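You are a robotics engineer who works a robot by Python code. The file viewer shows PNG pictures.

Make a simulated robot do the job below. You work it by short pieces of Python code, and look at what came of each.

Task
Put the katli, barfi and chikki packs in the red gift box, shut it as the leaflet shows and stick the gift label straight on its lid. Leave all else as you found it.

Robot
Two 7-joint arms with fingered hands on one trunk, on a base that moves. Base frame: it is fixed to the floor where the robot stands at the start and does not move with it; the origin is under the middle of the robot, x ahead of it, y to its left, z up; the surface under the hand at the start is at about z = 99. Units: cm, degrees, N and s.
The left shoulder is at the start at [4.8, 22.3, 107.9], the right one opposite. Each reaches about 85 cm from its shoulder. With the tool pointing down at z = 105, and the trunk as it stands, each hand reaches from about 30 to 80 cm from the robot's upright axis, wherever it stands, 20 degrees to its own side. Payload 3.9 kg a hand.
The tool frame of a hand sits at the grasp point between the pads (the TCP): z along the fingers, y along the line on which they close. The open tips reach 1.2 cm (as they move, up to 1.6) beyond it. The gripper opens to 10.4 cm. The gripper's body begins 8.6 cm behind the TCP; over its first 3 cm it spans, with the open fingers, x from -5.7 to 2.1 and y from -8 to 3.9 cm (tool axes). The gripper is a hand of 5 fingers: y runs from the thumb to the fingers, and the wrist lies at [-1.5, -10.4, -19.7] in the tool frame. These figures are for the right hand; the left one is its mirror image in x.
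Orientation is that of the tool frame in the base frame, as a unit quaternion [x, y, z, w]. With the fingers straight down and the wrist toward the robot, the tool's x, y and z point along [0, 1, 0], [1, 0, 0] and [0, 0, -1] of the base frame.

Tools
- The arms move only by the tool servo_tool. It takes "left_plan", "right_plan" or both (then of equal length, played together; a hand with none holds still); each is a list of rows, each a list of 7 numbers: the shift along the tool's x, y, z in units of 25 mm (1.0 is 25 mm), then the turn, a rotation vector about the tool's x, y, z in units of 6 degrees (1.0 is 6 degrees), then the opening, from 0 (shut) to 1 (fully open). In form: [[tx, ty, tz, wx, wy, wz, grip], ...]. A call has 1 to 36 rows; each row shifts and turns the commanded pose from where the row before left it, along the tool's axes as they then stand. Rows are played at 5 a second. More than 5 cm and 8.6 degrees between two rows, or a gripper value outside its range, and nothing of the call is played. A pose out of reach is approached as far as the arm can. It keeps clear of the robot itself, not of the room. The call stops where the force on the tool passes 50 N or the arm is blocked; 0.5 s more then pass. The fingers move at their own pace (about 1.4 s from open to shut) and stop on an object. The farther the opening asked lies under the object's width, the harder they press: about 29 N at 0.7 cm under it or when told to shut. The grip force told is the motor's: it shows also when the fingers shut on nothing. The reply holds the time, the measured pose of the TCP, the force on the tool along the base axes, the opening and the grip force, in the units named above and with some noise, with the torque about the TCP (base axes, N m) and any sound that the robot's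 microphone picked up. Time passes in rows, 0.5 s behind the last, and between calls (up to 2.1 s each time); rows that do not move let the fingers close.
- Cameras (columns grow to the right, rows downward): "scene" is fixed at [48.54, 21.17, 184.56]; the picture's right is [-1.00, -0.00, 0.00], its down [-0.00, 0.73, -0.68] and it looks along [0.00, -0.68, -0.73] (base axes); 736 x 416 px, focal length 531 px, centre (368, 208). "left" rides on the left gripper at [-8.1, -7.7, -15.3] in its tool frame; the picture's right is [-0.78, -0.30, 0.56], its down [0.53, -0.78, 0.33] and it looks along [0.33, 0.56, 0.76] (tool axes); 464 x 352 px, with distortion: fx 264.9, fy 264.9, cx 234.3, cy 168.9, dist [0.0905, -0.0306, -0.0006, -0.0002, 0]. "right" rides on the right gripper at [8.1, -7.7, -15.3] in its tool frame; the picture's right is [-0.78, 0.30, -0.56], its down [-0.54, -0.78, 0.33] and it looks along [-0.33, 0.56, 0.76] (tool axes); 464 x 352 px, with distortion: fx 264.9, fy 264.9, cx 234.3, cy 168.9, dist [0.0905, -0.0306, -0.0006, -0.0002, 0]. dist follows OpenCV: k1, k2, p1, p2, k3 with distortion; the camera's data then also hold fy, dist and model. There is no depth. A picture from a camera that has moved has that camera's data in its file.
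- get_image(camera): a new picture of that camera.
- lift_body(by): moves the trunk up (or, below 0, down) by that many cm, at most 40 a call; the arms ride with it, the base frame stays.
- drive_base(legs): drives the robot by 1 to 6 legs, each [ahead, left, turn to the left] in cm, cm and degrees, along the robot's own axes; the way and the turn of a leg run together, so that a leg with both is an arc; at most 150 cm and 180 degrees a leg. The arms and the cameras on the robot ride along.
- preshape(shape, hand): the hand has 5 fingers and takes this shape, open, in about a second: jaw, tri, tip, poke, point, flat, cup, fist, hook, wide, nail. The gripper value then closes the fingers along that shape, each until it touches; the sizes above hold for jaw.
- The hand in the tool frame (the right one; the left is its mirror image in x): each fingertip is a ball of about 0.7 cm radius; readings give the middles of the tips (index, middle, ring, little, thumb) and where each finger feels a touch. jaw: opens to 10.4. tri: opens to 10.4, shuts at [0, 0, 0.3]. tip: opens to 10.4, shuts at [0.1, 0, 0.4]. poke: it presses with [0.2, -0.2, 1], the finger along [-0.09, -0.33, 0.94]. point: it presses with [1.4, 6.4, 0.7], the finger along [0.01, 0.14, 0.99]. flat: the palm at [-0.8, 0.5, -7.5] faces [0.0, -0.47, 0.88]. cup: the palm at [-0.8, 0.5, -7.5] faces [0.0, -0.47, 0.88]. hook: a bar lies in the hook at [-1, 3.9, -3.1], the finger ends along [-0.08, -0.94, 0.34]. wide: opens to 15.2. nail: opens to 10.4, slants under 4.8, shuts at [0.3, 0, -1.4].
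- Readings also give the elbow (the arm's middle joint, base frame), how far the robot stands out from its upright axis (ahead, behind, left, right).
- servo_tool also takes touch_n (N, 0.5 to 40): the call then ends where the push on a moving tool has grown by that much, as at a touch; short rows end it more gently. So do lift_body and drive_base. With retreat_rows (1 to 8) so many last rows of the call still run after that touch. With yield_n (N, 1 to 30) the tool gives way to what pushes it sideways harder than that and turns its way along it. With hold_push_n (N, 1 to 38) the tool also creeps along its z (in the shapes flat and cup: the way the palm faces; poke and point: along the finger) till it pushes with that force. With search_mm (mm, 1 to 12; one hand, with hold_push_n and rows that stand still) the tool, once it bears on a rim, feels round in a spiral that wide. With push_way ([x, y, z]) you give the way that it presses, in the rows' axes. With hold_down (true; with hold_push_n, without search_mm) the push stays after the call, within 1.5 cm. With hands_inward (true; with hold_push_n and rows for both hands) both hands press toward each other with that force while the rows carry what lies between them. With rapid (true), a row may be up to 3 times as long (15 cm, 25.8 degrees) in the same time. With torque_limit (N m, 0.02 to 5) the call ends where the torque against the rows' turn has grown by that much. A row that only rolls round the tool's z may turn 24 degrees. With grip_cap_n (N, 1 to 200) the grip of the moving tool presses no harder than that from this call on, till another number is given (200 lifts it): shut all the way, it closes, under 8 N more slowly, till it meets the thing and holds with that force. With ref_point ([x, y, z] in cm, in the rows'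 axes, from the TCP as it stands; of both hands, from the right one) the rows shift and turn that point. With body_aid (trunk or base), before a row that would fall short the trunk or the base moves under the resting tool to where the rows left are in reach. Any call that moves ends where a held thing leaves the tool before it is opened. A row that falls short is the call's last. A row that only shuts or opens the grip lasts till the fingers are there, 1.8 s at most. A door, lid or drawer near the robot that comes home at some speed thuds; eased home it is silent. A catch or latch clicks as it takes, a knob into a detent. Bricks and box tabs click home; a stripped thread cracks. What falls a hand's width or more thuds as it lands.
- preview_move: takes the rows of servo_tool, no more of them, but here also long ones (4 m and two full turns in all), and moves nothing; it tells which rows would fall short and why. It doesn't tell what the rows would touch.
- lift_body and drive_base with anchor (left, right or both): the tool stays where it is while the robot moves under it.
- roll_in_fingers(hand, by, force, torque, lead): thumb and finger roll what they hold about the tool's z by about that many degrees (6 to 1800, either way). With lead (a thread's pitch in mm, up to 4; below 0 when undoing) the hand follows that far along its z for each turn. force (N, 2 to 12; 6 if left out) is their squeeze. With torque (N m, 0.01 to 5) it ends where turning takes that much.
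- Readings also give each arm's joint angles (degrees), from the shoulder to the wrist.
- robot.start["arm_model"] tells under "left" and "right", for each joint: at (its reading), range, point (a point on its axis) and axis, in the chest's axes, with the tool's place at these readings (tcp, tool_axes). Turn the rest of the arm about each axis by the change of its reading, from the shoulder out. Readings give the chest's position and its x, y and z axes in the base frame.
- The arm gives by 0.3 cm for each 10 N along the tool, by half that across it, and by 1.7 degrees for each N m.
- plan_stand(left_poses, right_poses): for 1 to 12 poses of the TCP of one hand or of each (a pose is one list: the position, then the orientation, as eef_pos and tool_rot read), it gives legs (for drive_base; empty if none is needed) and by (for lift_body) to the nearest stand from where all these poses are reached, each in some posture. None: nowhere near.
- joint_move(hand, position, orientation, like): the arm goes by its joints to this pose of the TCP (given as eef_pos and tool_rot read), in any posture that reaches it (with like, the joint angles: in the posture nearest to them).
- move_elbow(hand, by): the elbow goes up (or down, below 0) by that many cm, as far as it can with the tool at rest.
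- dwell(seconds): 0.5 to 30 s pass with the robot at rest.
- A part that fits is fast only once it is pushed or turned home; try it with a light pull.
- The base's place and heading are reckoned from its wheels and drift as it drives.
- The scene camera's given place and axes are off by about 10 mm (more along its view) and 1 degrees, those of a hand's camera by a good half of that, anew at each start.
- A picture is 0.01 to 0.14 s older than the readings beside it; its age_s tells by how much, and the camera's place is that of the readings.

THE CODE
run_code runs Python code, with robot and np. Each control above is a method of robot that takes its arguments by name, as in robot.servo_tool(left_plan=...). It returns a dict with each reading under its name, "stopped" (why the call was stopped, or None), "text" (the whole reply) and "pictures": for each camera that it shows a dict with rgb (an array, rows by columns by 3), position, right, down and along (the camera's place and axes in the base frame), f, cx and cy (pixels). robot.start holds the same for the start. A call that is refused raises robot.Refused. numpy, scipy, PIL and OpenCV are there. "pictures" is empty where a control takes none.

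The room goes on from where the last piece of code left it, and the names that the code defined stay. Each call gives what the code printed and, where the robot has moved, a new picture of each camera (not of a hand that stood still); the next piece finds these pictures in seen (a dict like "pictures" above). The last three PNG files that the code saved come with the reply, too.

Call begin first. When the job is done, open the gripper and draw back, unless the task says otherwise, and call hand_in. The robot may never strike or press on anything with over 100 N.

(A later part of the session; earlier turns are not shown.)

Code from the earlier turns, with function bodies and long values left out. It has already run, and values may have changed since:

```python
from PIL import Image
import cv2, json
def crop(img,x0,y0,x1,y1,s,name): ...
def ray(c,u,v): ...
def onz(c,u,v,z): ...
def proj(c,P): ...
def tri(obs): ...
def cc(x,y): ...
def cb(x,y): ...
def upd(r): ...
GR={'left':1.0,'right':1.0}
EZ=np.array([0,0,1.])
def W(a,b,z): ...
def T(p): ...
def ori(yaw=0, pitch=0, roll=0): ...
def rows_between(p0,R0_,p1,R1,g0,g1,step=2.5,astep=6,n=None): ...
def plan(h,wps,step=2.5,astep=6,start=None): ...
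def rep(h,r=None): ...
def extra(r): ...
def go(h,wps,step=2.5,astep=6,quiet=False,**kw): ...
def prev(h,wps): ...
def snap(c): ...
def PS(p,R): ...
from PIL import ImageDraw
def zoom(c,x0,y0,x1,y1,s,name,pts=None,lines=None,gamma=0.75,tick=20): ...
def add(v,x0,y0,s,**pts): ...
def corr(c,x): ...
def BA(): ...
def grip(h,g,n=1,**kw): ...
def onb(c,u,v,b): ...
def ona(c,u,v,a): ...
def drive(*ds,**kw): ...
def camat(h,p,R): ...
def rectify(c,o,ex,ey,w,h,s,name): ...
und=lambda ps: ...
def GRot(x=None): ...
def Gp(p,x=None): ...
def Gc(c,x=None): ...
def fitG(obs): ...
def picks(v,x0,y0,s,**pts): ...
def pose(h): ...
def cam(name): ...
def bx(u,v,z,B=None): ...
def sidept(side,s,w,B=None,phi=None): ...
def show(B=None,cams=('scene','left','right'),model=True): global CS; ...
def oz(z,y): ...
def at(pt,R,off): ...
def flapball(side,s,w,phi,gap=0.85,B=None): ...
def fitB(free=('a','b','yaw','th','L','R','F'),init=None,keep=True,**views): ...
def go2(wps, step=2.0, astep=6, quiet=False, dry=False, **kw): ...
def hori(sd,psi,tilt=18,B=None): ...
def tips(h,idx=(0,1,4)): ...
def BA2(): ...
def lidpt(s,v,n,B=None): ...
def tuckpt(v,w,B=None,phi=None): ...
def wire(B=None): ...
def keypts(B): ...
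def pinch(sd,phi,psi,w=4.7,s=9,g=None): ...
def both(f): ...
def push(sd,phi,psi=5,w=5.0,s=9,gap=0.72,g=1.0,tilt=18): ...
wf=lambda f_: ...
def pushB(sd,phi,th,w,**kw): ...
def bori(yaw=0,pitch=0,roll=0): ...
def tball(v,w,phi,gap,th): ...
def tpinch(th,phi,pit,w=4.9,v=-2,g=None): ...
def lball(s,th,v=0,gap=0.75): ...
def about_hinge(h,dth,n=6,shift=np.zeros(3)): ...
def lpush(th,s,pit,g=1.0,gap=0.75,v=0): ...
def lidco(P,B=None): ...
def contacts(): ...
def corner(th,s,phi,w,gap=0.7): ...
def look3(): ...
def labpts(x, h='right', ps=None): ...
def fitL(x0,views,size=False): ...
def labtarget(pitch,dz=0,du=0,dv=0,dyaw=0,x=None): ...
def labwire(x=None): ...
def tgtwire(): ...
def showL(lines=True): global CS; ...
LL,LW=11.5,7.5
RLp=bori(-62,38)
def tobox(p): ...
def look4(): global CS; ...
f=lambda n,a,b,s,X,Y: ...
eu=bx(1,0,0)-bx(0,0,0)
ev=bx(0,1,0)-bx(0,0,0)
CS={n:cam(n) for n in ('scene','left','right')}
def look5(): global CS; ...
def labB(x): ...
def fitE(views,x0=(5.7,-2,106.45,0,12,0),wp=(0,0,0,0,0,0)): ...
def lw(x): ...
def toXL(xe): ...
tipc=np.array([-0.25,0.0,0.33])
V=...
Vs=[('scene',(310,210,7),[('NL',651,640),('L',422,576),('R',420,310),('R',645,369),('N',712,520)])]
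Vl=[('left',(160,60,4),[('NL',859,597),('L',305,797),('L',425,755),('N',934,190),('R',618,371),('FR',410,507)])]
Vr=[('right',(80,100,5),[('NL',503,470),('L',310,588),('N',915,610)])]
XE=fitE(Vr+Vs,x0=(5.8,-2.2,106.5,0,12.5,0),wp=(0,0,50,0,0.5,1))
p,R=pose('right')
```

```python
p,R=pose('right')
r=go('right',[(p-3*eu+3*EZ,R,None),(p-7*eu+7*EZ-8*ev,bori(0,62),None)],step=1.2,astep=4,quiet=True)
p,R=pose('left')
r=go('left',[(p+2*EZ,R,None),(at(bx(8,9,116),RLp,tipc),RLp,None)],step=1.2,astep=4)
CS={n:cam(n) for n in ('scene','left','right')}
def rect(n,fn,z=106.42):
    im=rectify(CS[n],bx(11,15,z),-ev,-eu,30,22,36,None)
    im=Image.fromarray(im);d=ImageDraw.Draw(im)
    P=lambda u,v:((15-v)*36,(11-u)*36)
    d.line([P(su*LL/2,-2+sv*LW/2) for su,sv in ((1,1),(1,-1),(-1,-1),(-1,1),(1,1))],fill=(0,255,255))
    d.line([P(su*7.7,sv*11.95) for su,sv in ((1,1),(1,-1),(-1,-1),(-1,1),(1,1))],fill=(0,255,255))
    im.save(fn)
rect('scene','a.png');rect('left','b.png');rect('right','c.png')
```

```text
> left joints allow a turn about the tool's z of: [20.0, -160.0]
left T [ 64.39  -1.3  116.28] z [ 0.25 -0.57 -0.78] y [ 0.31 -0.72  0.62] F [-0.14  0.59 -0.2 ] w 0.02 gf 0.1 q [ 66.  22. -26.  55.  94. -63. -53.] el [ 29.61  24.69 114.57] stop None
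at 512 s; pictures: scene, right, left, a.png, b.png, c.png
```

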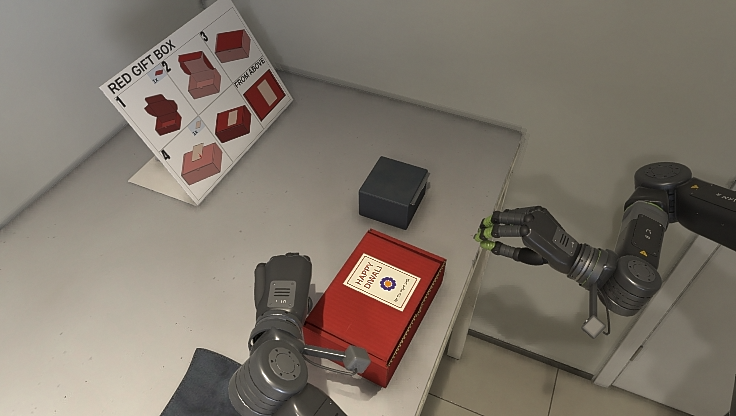

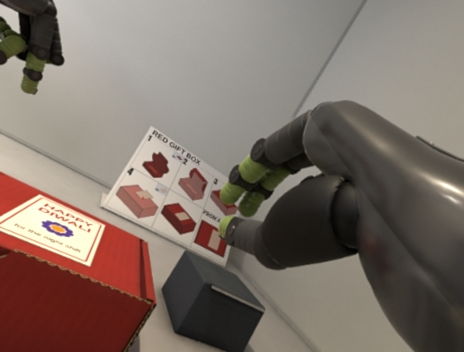

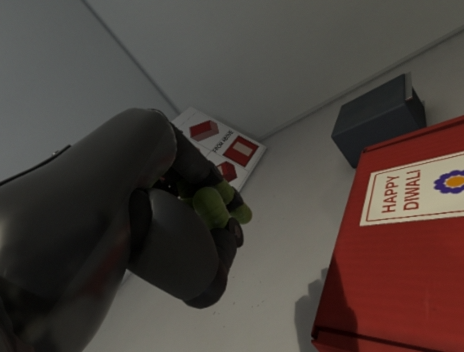

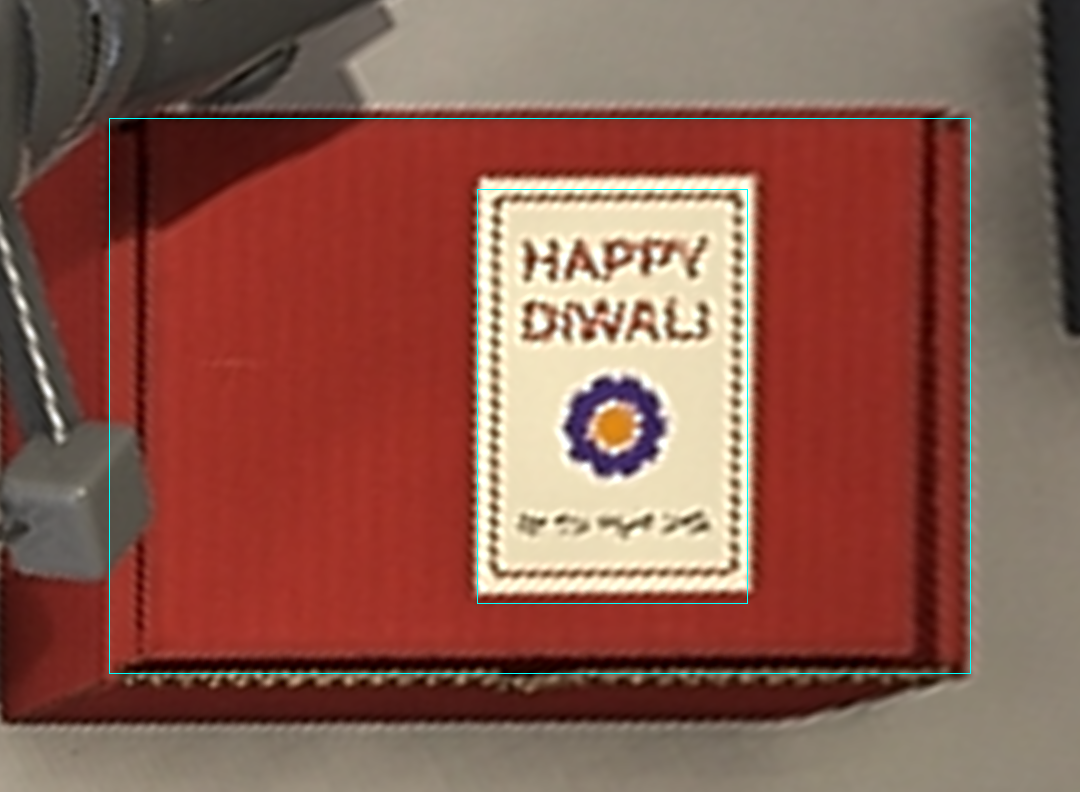

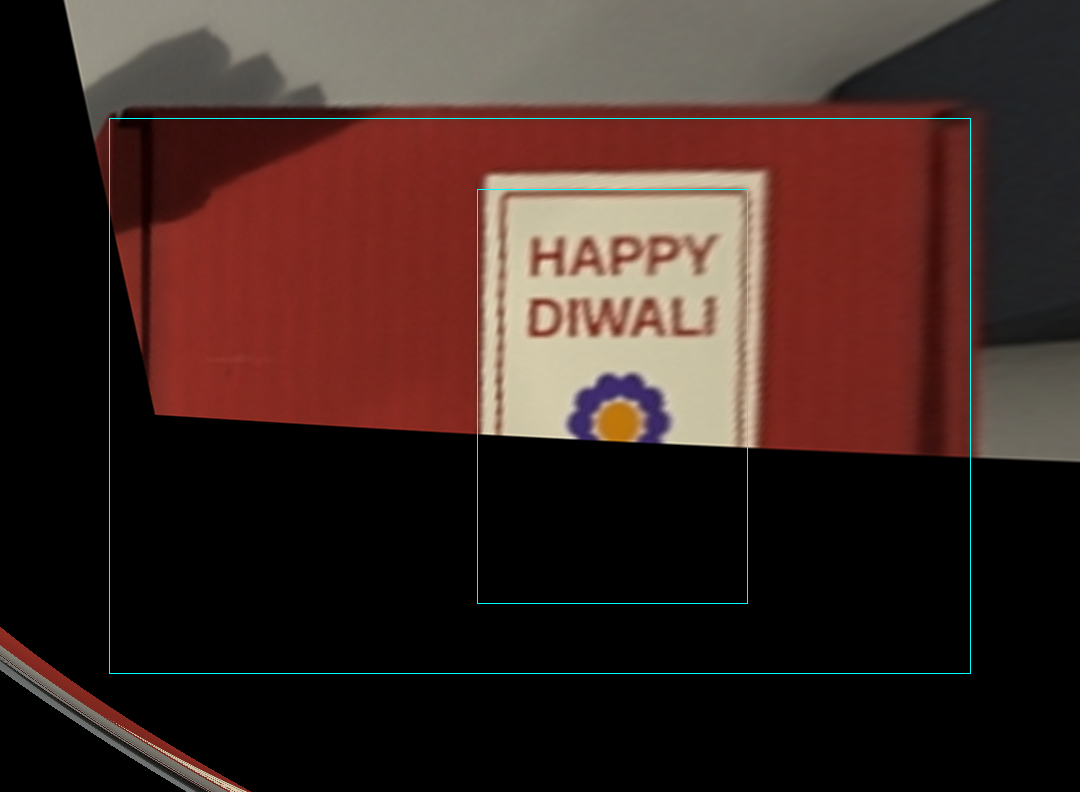

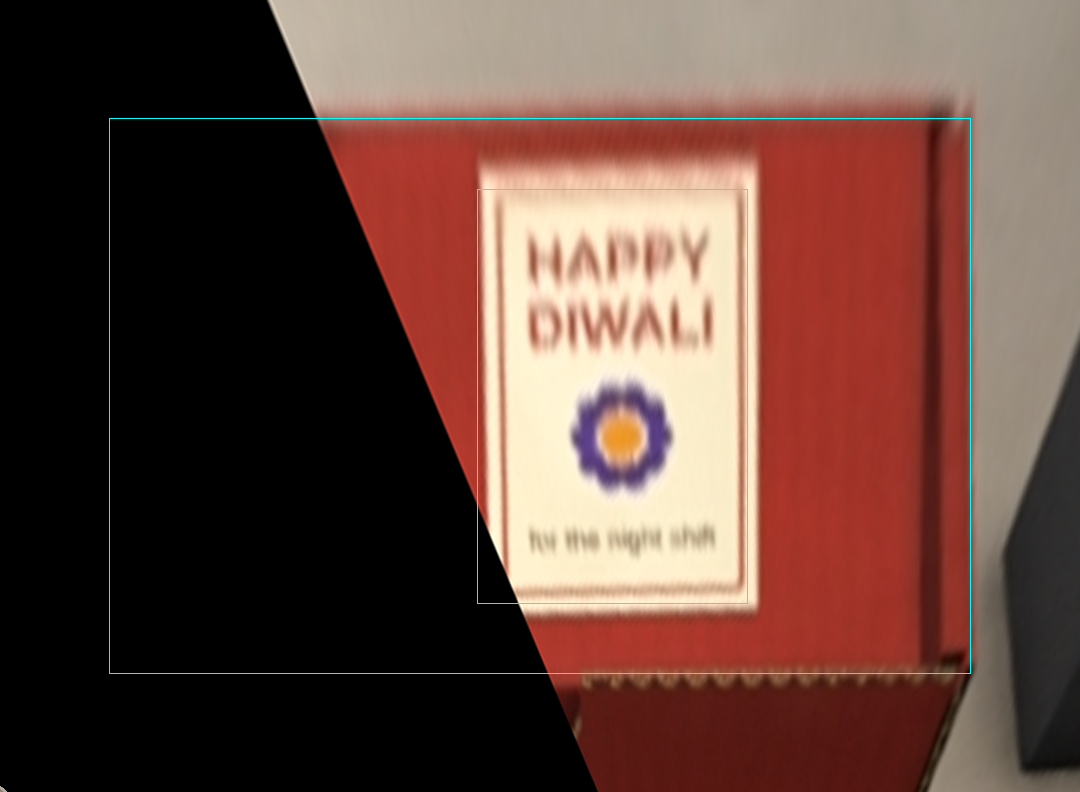

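```python
r=go('left',[(W(56,8,118),bori(-75,55),None),(W(45,12,116),bori(-88,70),None)],step=2.2,astep=5)
r=grip('right',0.0,3,grip_cap_n=10)
for pit,yw in ((5,0),(10,15),(20,10)):
    RP=bori(yw,pit)
    w=[(bx(-4,-6,117),bori(yw,35),None),(bx(0.3,-2.1,110),RP,None),(bx(0.3,-2.1,107),RP,None),(bx(4.8,0.6,107),RP,None),(bx(4.8,-4.8,107),RP,None),(bx(-4.3,-4.8,107),RP,None),(bx(-4.3,0.6,107),RP,None)]
    print(pit,yw);prev('right',w)
```

```text
> left joints allow a turn about the tool's z of: [90.0, -260.0]
left T [ 45.17  11.95 116.14] z [-0.04 -0.94 -0.34] y [-0.01 -0.34  0.94] F [ 0.15  0.93 -1.1 ] w 0.02 gf 0.0 q [ 34.  32.   2.  76. 134. -88. -67.] el [ 18.53  32.13 103.23] stop None
  > right joints allow a turn about the tool's z of: [90.0, -120.0]
right T [ 41.24 -20.35 116.31] z [ 0.88 -0.07 -0.47] y [ 0.47 -0.03  0.88] F [ 0.86 -0.51  0.1 ] w 0.0 gf 10.1 q [ 58.  39. -77. 136. -32. -86.  79.] el [ 13.72 -49.67 111.6 ] stop None
  tips [[0.91, 0.45, 0.46], [-0.88, 0.39, 0.33], [-2.48, -0.61, -6.51], [-3.69, -0.62, -7.04], [0.03, -0.23, 0.32]]
5 0
every row is in reach
right fingertips at the last pose, as now bent (base frame): [[44.9, -27.2, 106.8], [44.1, -28.8, 106.9], [42.0, -29.6, 113.5], [41.4, -30.6, 114.0], [44.0, -27.8, 106.8]]
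10 15
every row is in reach
right fingertips at the last pose, as now bent (base frame): [[44.8, -27.0, 106.8], [44.4, -28.8, 106.9], [42.0, -30.0, 113.4], [41.6, -31.1, 113.9], [44.0, -27.8, 106.8]]
20 10
every row is in reach
right fingertips at the last pose, as now bent (base frame): [[44.9, -27.1, 106.9], [44.4, -28.8, 107.0], [40.8, -29.4, 113.0], [40.3, -30.5, 113.5], [44.1, -27.8, 106.8]]
at 517 s; pictures: scene, right, left
```

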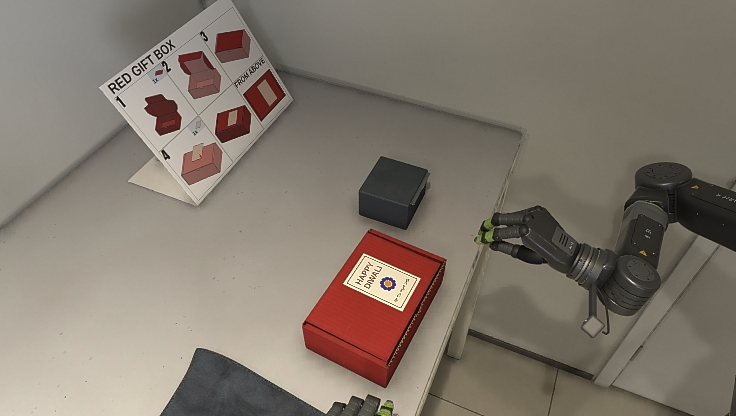

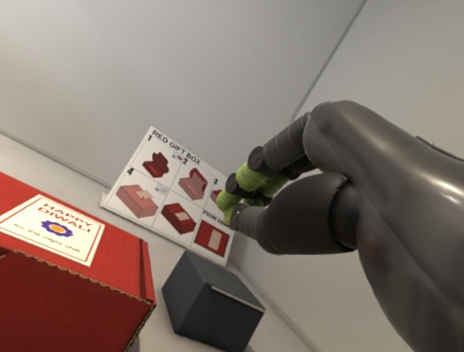

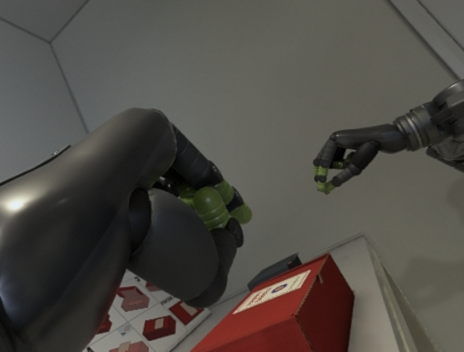

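```python
RP=bori(10,5)
r=go('right',[(bx(-4,-6,117),bori(10,35),None),(bx(0.3,-2.1,111),RP,None),(bx(0.3,-2.1,108.3),RP,None)],step=1.8,astep=5,touch_n=None) if False else go('right',[(bx(-4,-6,117),bori(10,35),None),(bx(0.3,-2.1,111),RP,None),(bx(0.3,-2.1,108.5),RP,None)],step=1.8,astep=5)
def press(u,v,F=8,hold=5,up=108.5,verbose=True):
    go('right',[(bx(u,v,up),RP,None)],step=1.0,astep=3,quiet=True)
    r=go('right',[(bx(u,v,107.0),RP,None)],step=0.15,astep=3,touch_n=2.5,quiet=True)
    z0=pose('right')[0][2]
    pw=pose('right')[1].inv().apply([0,0,-1.])
    r=upd(robot.servo_tool(right_plan=[[0,0,0,0,0,0,GR['right']]]*hold,hold_push_n=F,push_way=list(map(float,pw))))
    p,R=pose('right')
    print('press',u,v,'touch z',round(z0,2),'at',np.round(tobox(p),2),'F',T(r['right_contact_force']),'touch',r.get('right_touch'),r['stopped'],[l for l in r['text'].split('\n') if 'sound' in l.lower() or 'hear' in l.lower() or 'microph' in l.lower()])
    go('right',[(p+(up-p[2])*EZ,RP,None)],step=0.5,astep=3,quiet=True)
    return r
r=press(0.3,-2.1,8,10)
print(r['text'])
CS={n:cam(n) for n in ('scene','left','right')}
rect('scene','a.png');zoom(CS['right'],60,60,400,352,4,'b.png')
```

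```text
> right joints allow a turn about the tool's z of: [80.0, -80.0]
right T [ 56.06 -12.12 108.76] z [ 0.09  0.01 -1.  ] y [0.99 0.1  0.09] F [ 0.2  0.3 -0.1] w 0.0 gf 10.3 q [ 80.  13. -69.  77.  46. -76.  46.] el [ 24.84 -36.9  120.06] stop None
press 0.3 -2.1 touch z 107.6 at [  0.33  -2.19 107.57] F [-2.31  0.34  9.  ] touch [None, None, None, None, [0.17, -0.19, 0.76]] None []
time_s: 525.6
left_eef_pos: [46.08, -5.91, 116.16]
left_tool_rot: [0.801, -0.172, -0.122, 0.561]
left_contact_force: [0.3, 0.4, 0.0]
left_mean force: [0.04, -0.14, -0.01]
left_moment: [0.0, 0.01, 0.03]
left_gripper_width: 0.02
left_gripper_force: 0.1
left_shape: poke
left_fingertips: [[-0.18, 0.02, 0.26], [0.87, -0.3, -4.73], [2.47, -0.74, -5.48], [3.74, -0.94, -6.22], [-0.64, -0.3, -4.07]]
left_joint angles: [33.9, 32.1, 2.4, 75.8, 134.5, -87.7, -67.0]
left_elbow: [29.38, 22.39, 103.15]
right_eef_pos: [46.99, -32.43, 107.57]
right_tool_rot: [0.8, 0.598, 0.026, 0.037]
right_contact_force: [-2.0, 1.2, 9.0]
right_mean force: [-1.89, 0.39, 7.05]
right_moment: [0.05, 0.05, 0.03]
right_gripper_width: 0.0
right_gripper_force: 9.7
right_shape: tri
right_fingertips: [[0.91, 0.45, 0.46], [-0.91, 0.36, 0.37], [-2.47, -0.34, -6.67], [-3.69, -0.62, -7.04], [-0.04, -0.16, 0.23]]
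right_touch: [-, -, -, -, [0.17, -0.19, 0.76]]
right_joint angles: [78.6, 12.9, -69.7, 77.3, 44.0, -74.9, 47.3]
right_elbow: [8.57, -43.61, 119.27]
right joints allow a turn about the tool's z of: [80.0, -80.0]
trunk travel left (down, up): [-36.5, 2.6]
robot x, y, heading: [-6.08, -2.97, -29.9]
stands out: [65.2, 32.3, 51.0, 35.2]
chest position: [-8.72, -1.68, 125.0]
chest axes: [[0.8672, -0.498, -0.0037], [0.498, 0.8672, -0.0011], [0.0038, -0.0008, 1.0]]
at 526 s; pictures: scene, right, a.png, b.png
```

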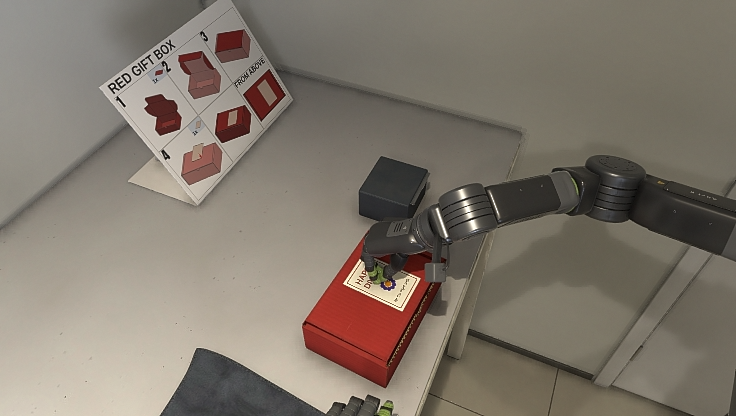

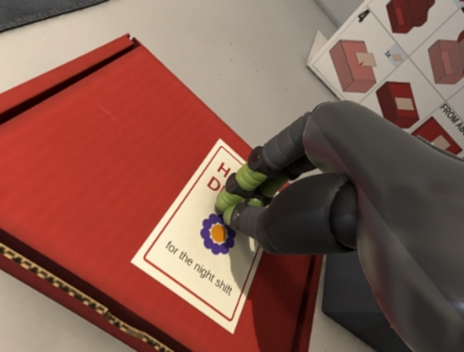

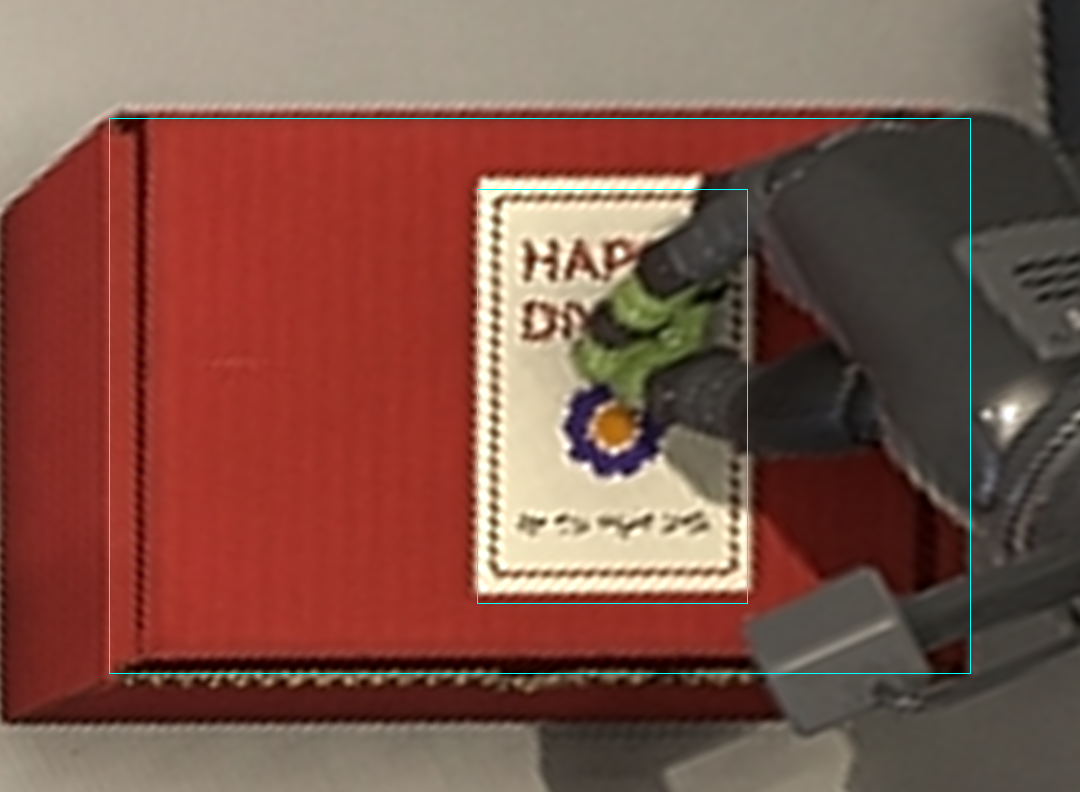

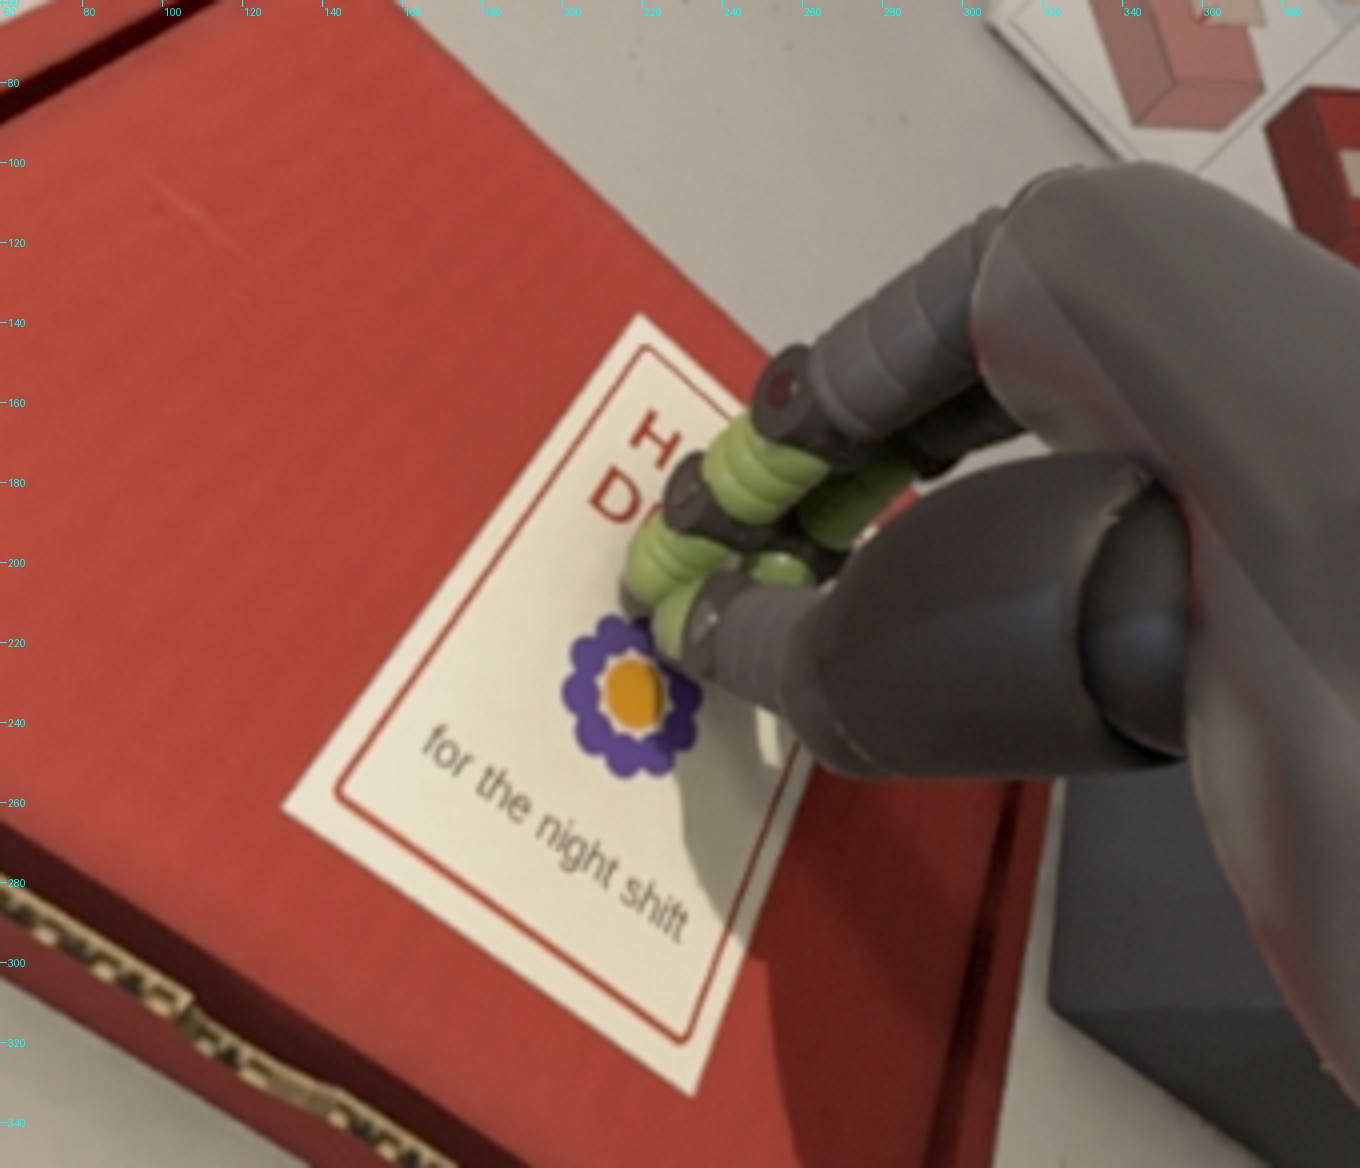

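```python
grid=[(2.6,-2.1),(5.0,-2.1),(5.0,0.6),(2.6,0.6),(0.3,0.6),(-2.0,0.6),(-4.3,0.6)]
for u,v in grid:
    r=press(u,v,9,7,up=108.3)
CS={n:cam(n) for n in ('scene','right')}
rect('scene','a.png')
```

```text
press 2.6 -2.1 touch z 107.72 at [  2.63  -2.07 107.68] F [-2.28 -0.52  8.7 ] touch [None, None, None, None, [0.05, -0.07, 0.67]] None []
press 5.0 -2.1 touch z 107.72 at [  4.91  -2.13 107.69] F [-1.61 -0.56  8.3 ] touch [None, None, None, None, [0.05, -0.13, 0.69]] None []
press 5.0 0.6 touch z 107.77 at [  4.98   0.53 107.72] F [-0.51 -0.86  9.8 ] touch [None, None, None, None, [0.01, -0.16, 0.58]] None []
press 2.6 0.6 touch z 107.53 at [  2.61   0.72 107.5 ] F [-1.35 -1.43  8.1 ] touch [None, None, None, None, [0.1, -0.07, 0.56]] None []
press 0.3 0.6 touch z 107.55 at [  0.19   0.52 107.52] F [-0.78 -0.98  9.4 ] touch [None, None, None, None, [0.12, 0.03, 0.57]] None []
press -2.0 0.6 touch z 107.56 at [ -1.86   0.59 107.52] F [0.27 1.95 8.3 ] touch None None []
press -4.3 0.6 touch z 107.36 at [ -4.27   0.69 107.32] F [-0.3  0.2  8.5] touch None None []
at 564 s; pictures: scene, right, a.png
```

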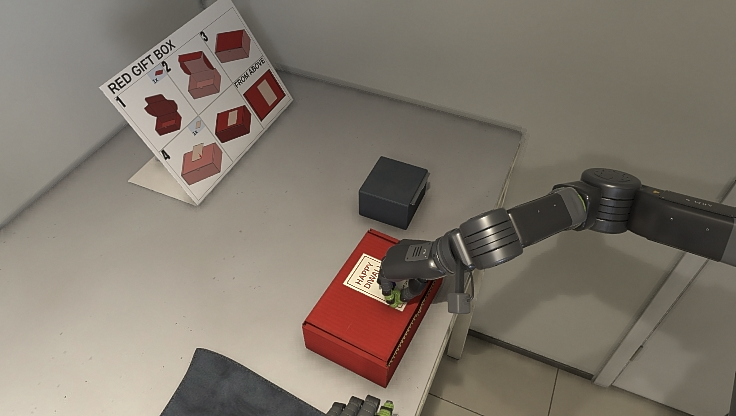

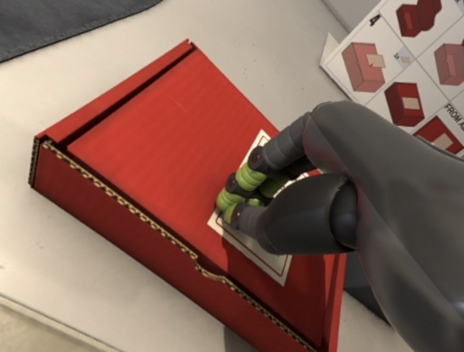

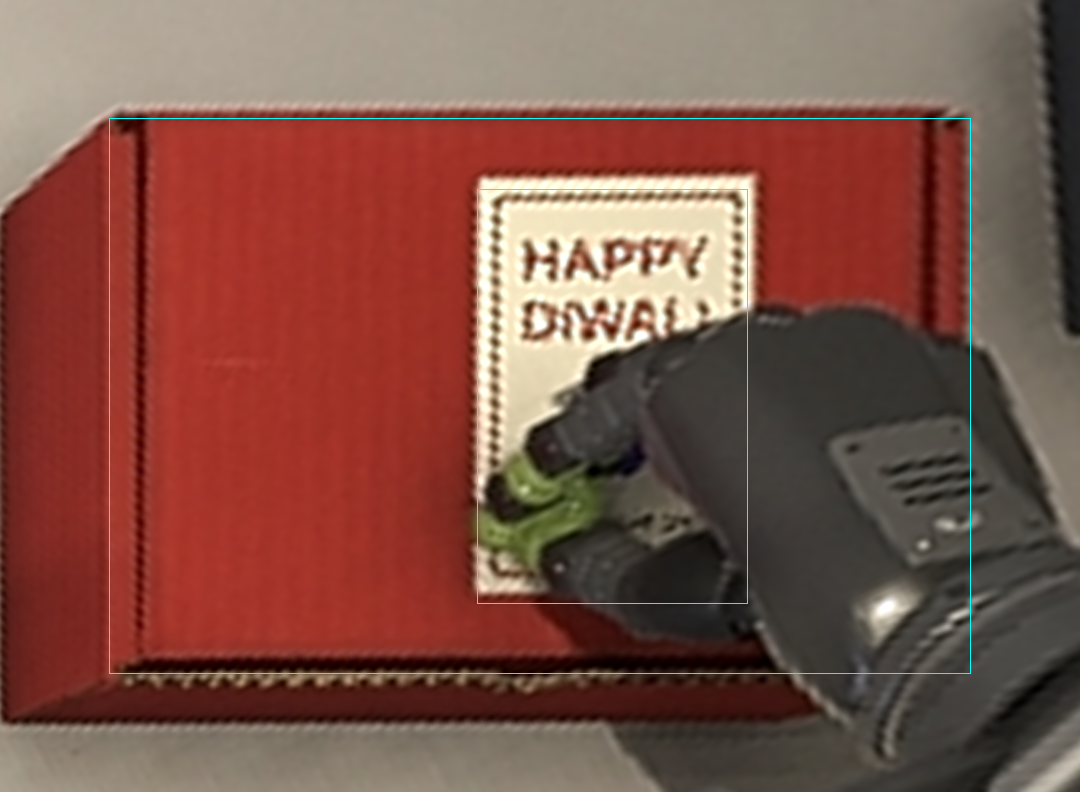

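```python
grid=[(-4.3,-2.1),(-2.0,-2.1),(-4.3,-4.8),(-2.0,-4.8),(0.3,-4.8),(2.6,-4.8),(5.0,-4.8)]
for u,v in grid:
    r=press(u,v,9,7,up=108.3)
CS={n:cam(n) for n in ('scene','right')}
rect('scene','a.png')
```

```text
press -4.3 -2.1 touch z 107.42 at [ -4.23  -1.9  107.38] F [-0.22 -1.28  9.  ] touch None None []
press -2.0 -2.1 touch z 107.59 at [ -1.95  -2.1  107.53] F [-0.41 -1.36  9.4 ] touch None None []
press -4.3 -4.8 touch z 107.55 at [ -4.24  -4.83 107.51] F [-0.35  0.07  9.1 ] touch None None []
press -2.0 -4.8 touch z 107.49 at [ -2.18  -4.67 107.46] F [-2.31 -0.43  8.4 ] touch None None []
press 0.3 -4.8 touch z 107.63 at [  0.32  -4.66 107.61] F [-0.91 -0.16  8.3 ] touch None None []
press 2.6 -4.8 touch z 107.81 at [  2.68  -4.82 107.78] F [-0.52 -1.09  8.2 ] touch None None []
press 5.0 -4.8 touch z 107.77 at [  4.97  -4.78 107.73] F [-0.74 -0.31  8.7 ] touch None None []
at 602 s; pictures: scene, right, a.png
```

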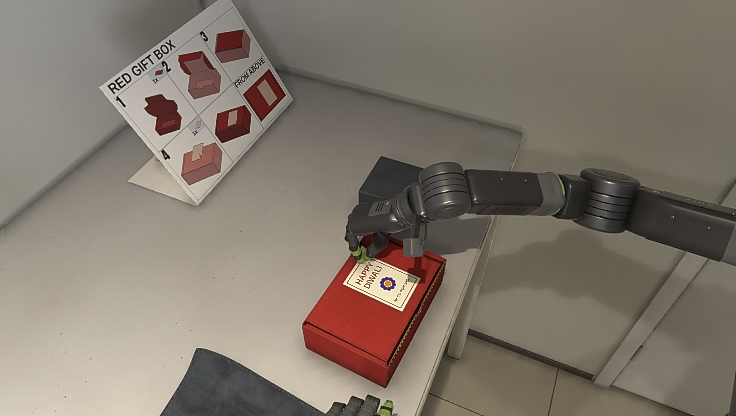

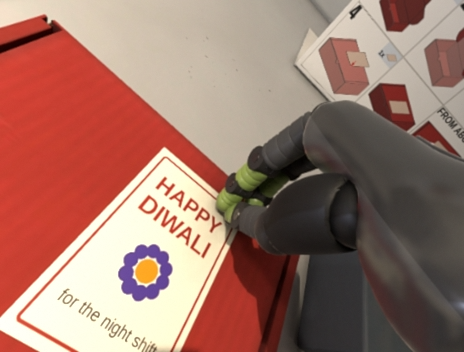

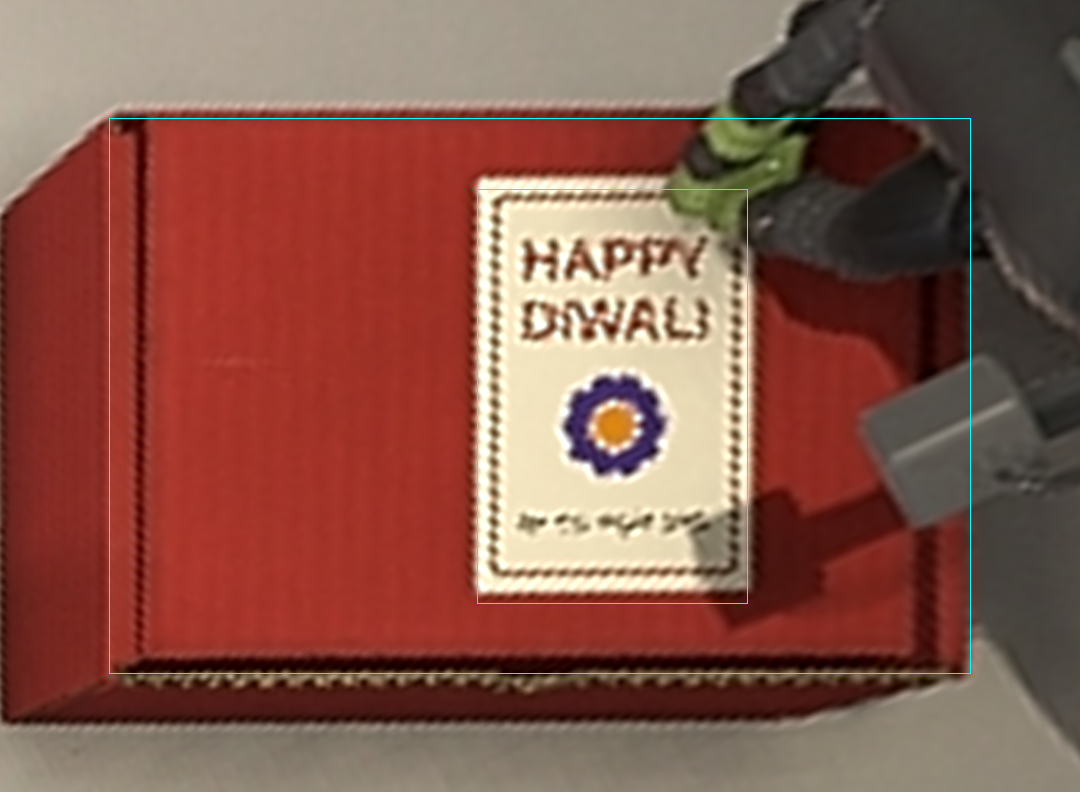

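```python
go('right',[(bx(0.3,-4.0,108.4),RP,None)],step=1.0,astep=3,quiet=True)
def rectS():
    return np.mean([rectify(cam('scene'),bx(11,15,106.45),-ev,-eu,30,22,20,None).astype(np.float32) for i in range(2)],0)
A0=rectS()
r=go('right',[(bx(0.3,-4.0,107.0),RP,None)],step=0.1,astep=3,touch_n=1.5,quiet=True)
p,R=pose('right');pw=R.inv().apply([0,0,-1.]);d=R.inv().apply((-0.45*eu+0.45*ev))/2.5/8
r=upd(robot.servo_tool(right_plan=[[0,0,0,0,0,0,0]]*3+[[*map(float,d),0,0,0,0]]*8+[[0,0,0,0,0,0,0]]*2,hold_push_n=2,push_way=list(map(float,pw))));rep('right')
print(np.round(tobox(p),2),np.round(tobox(pose('right')[0]),2))
p,R=pose('right');go('right',[(p+0.9*EZ,RP,None),(bx(0.3,-4.0,108.4),RP,None)],step=0.4,astep=3,quiet=True)
A1=rectS()
def shift(A,B,x0,y0,x1,y1):
    a=cv2.cvtColor(A[y0:y1,x0:x1],cv2.COLOR_RGB2GRAY);b=cv2.cvtColor(B[y0:y1,x0:x1],cv2.COLOR_RGB2GRAY)
    M=np.eye(2,3,dtype=np.float32);_,M=cv2.findTransformECC(a,b,M,cv2.MOTION_TRANSLATION);return np.round(M[:,2]/20,3)
print('label far-left corner',shift(A0,A1,245,80,310,170),'near-left',shift(A0,A1,245,280,310,345),'box left back',shift(A0,A1,30,40,130,120),'box left front',shift(A0,A1,30,330,130,410))
Image.fromarray(np.concatenate([A0,A1],1).astype(np.uint8)).save('a.png')
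```

```text
right T [ 55.29 -13.63 107.6 ] z [ 0.09  0.01 -1.  ] y [0.99 0.1  0.09] F [ 1.35 -0.63  1.9 ] w 0.0 gf 9.8 q [ 73.  13. -61.  80.  39. -80.  42.] el [ 23.46 -37.08 116.36] stop None
[  0.35  -4.04 107.58] [ -0.15  -3.58 107.6 ]
label far-left corner [-0.  0.] near-left [-0.  0.] box left back [-0.  0.] box left front [0. 0.]
at 610 s; pictures: scene, right, a.png
```

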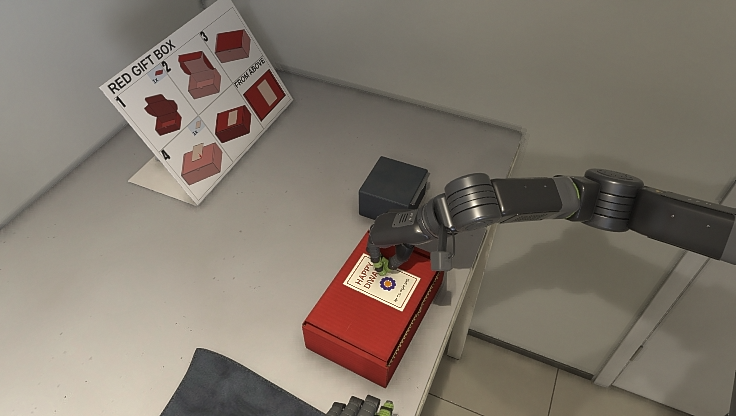

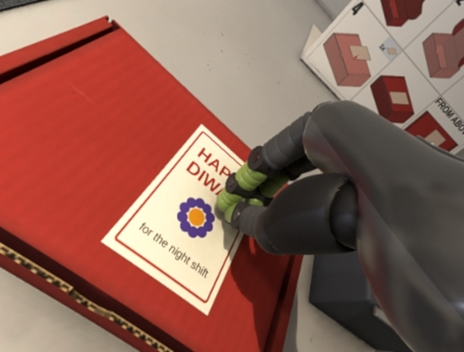

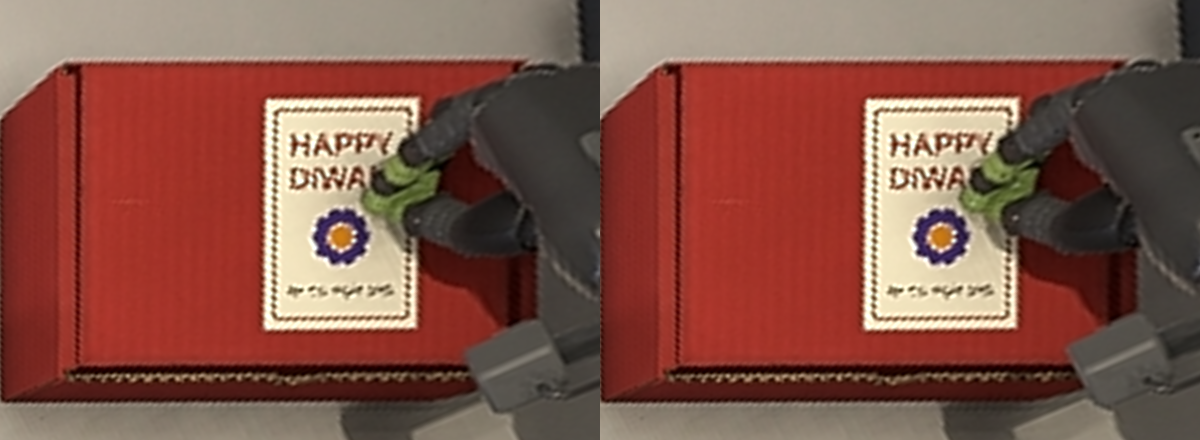

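```python
RQ=bori(10,40)
go('right',[(bx(0.3,-4.0,112),RP,None),(bx(0.3,-3.5,112),RQ,None)],step=1.5,astep=5,quiet=True)
r=upd(robot.preshape(shape='poke',hand='right'));r=upd(robot.dwell(seconds=1.5));print(r['right_fingertips'],GR)
tr=np.array(r['right_fingertips'][0])
pa=at(bx(0.0,-4.0,108.2),RQ,tr)
go('right',[(pa,RQ,None)],step=0.8,astep=3,quiet=True)
A0=rectS()
r=go('right',[(pa-1.3*EZ,RQ,None)],step=0.08,astep=3,touch_n=1.2)
t0=tips('right',(0,))[0]
p,R=pose('right');pw=R.inv().apply([0,0,-1.]);d=R.inv().apply((-0.5*eu+0.9*ev))/2.5/12;g=GR['right']
r=upd(robot.servo_tool(right_plan=[[0,0,0,0,0,0,g]]*2+[[*map(float,d),0,0,0,g]]*12+[[0,0,0,0,0,0,g]]*3,hold_push_n=1.5,push_way=list(map(float,pw))));extra(r);rep('right')
print('mean',T(r['right_mean force']) if 'right_mean force' in r else None,'tip',np.round(tobox(t0),2),np.round(tobox(tips('right',(0,))[0]),2))
p,R=pose('right');go('right',[(p+0.9*EZ,RQ,None),(pa,RQ,None)],step=0.4,astep=3,quiet=True)
A1=rectS()
print('label far-left corner',shift(A0,A1,245,80,310,170),'near-left',shift(A0,A1,245,280,310,345),'box left back',shift(A0,A1,30,40,130,120),'box left front',shift(A0,A1,30,330,130,410))
Image.fromarray(np.concatenate([A0,A1],1).astype(np.uint8)).save('a.png')
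```

```text
[[0.15, 0.07, 0.36], [-0.81, -0.45, -4.72], [-2.54, -0.74, -5.53], [-3.72, -0.93, -6.27], [0.58, -0.32, -4.13]] {'left': 1.0, 'right': 0.0}
  > right joints allow a turn about the tool's z of: [110.0, -60.0]
right T [ 55.29 -14.31 107.12] z [ 0.64  0.06 -0.77] y [0.77 0.08 0.64] F [ 0.56 -0.31  0.1 ] w 0.0 gf 0.0 q [ 57.  23. -64. 101.  -3. -60.  63.] el [ 18.19 -42.09 108.78] stop None
  > right_touch: [[0.2, -0.25, 0.74], -, -, -, -]
  > right joints allow a turn about the tool's z of: [100.0, -60.0]
right T [ 54.64 -13.3  107.15] z [ 0.64  0.06 -0.77] y [0.77 0.08 0.64] F [-0.18 -0.08  1.5 ] w 0.0 gf 0.0 q [ 56.  22. -64. 102.  -4. -61.  64.] el [ 18.24 -41.27 108.47] stop None
mean [ 0.27 -0.36  1.34] tip [  0.16  -4.06 106.89] [ -0.56  -3.1  106.92]
label far-left corner [-0. -0.] near-left [-0. -0.] box left back [ 0. -0.] box left front [-0.  0.]
at 626 s; pictures: scene, right, a.png
```

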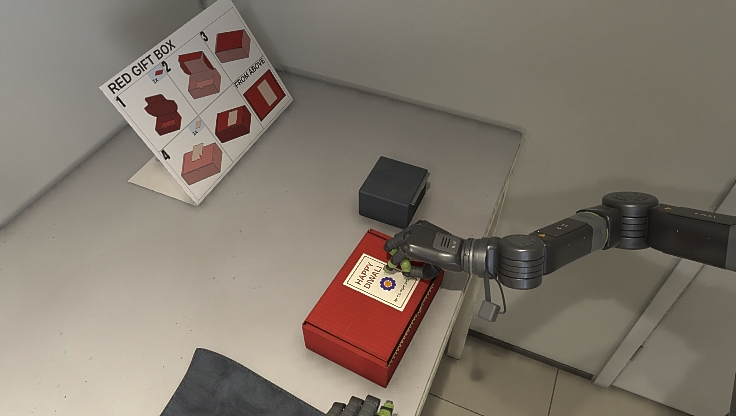

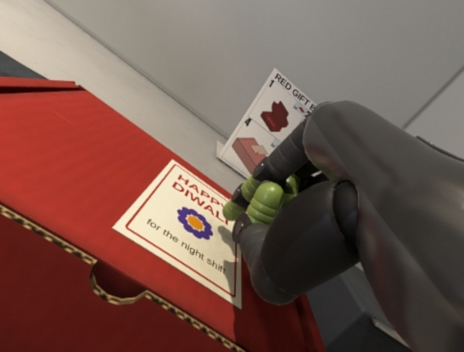

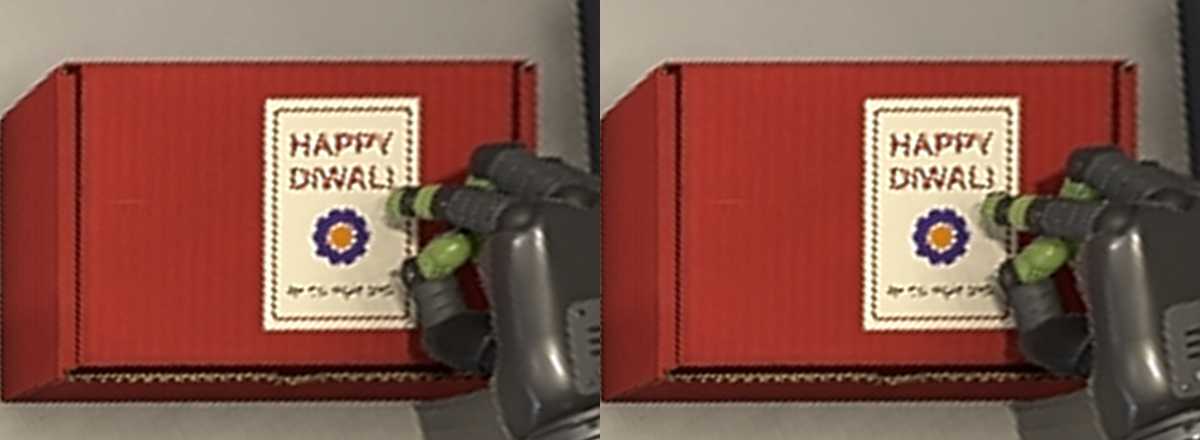

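```python
r=go('right',[(bx(-1,-4,113),RQ,None),(W(41,-22,119),ori(0,55),None)],step=2,astep=5)
r=go('left',[(W(38,16,120),bori(-75,60),None)],step=2,astep=5)
for h in ('left','right'):
    r=upd(robot.preshape(shape='jaw',hand=h))
GR['left']=GR['right']=1.0
r=upd(robot.servo_tool(left_plan=[[0,0,0,0,0,0,1.0]]*3,right_plan=[[0,0,0,0,0,0,1.0]]*3));extra(r);rep('left');rep('right')
r=upd(robot.dwell(seconds=4));extra(r)
CS={n:cam(n) for n in ('scene','left','right')}
s0=robot.start['pictures']['scene']['rgb'];s1=CS['scene']['rgb']
Image.fromarray(np.concatenate([s0,s1],0)).resize((1104,1248),Image.BICUBIC).save('a.png')
zoom(CS['scene'],290,210,470,400,6,'b.png')
zoom(CS['right'],0,100,300,352,4,'c.png')
```

```text
> right joints allow a turn about the tool's z of: [80.0, -320.0]
right T [ 40.69 -22.   118.76] z [ 0.82 -0.01 -0.58] y [0.58 0.   0.82] F [-0.62  0.18 -0.6 ] w 0.0 gf 0.0 q [ 52.  42. -58. 140. -13. -79.  66.] el [ 11.91 -50.67 110.05] stop None
  > left joints allow a turn about the tool's z of: [130.0, -240.0]
left T [ 37.97  15.97 119.92] z [ 0.16 -0.85 -0.5 ] y [ 0.09 -0.49  0.87] F [-0.48  0.12  0.1 ] w 0.02 gf 0.0 q [ 15.  45.  18. 104. 132. -73. -53.] el [  9.72  38.93 103.56] stop None
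  > left joints allow a turn about the tool's z of: [130.0, -240.0]
  > right joints allow a turn about the tool's z of: [80.0, -320.0]
left T [ 37.99  15.97 119.91] z [ 0.16 -0.85 -0.5 ] y [ 0.09 -0.49  0.87] F [ 0.34 -0.29 -0.1 ] w 9.87 gf 0.1 q [ 15.  45.  18. 104. 132. -73. -53.] el [  9.72  38.93 103.56] stop None
right T [ 40.72 -21.82 118.66] z [ 0.82 -0.01 -0.57] y [0.57 0.   0.82] F [-0.04  0.09 -0.3 ] w 10.38 gf 0.1 q [ 52.  42. -58. 140. -13. -79.  66.] el [ 11.88 -50.89 109.82] stop None
at 638 s; pictures: scene, right, left, a.png, b.png, c.png
```

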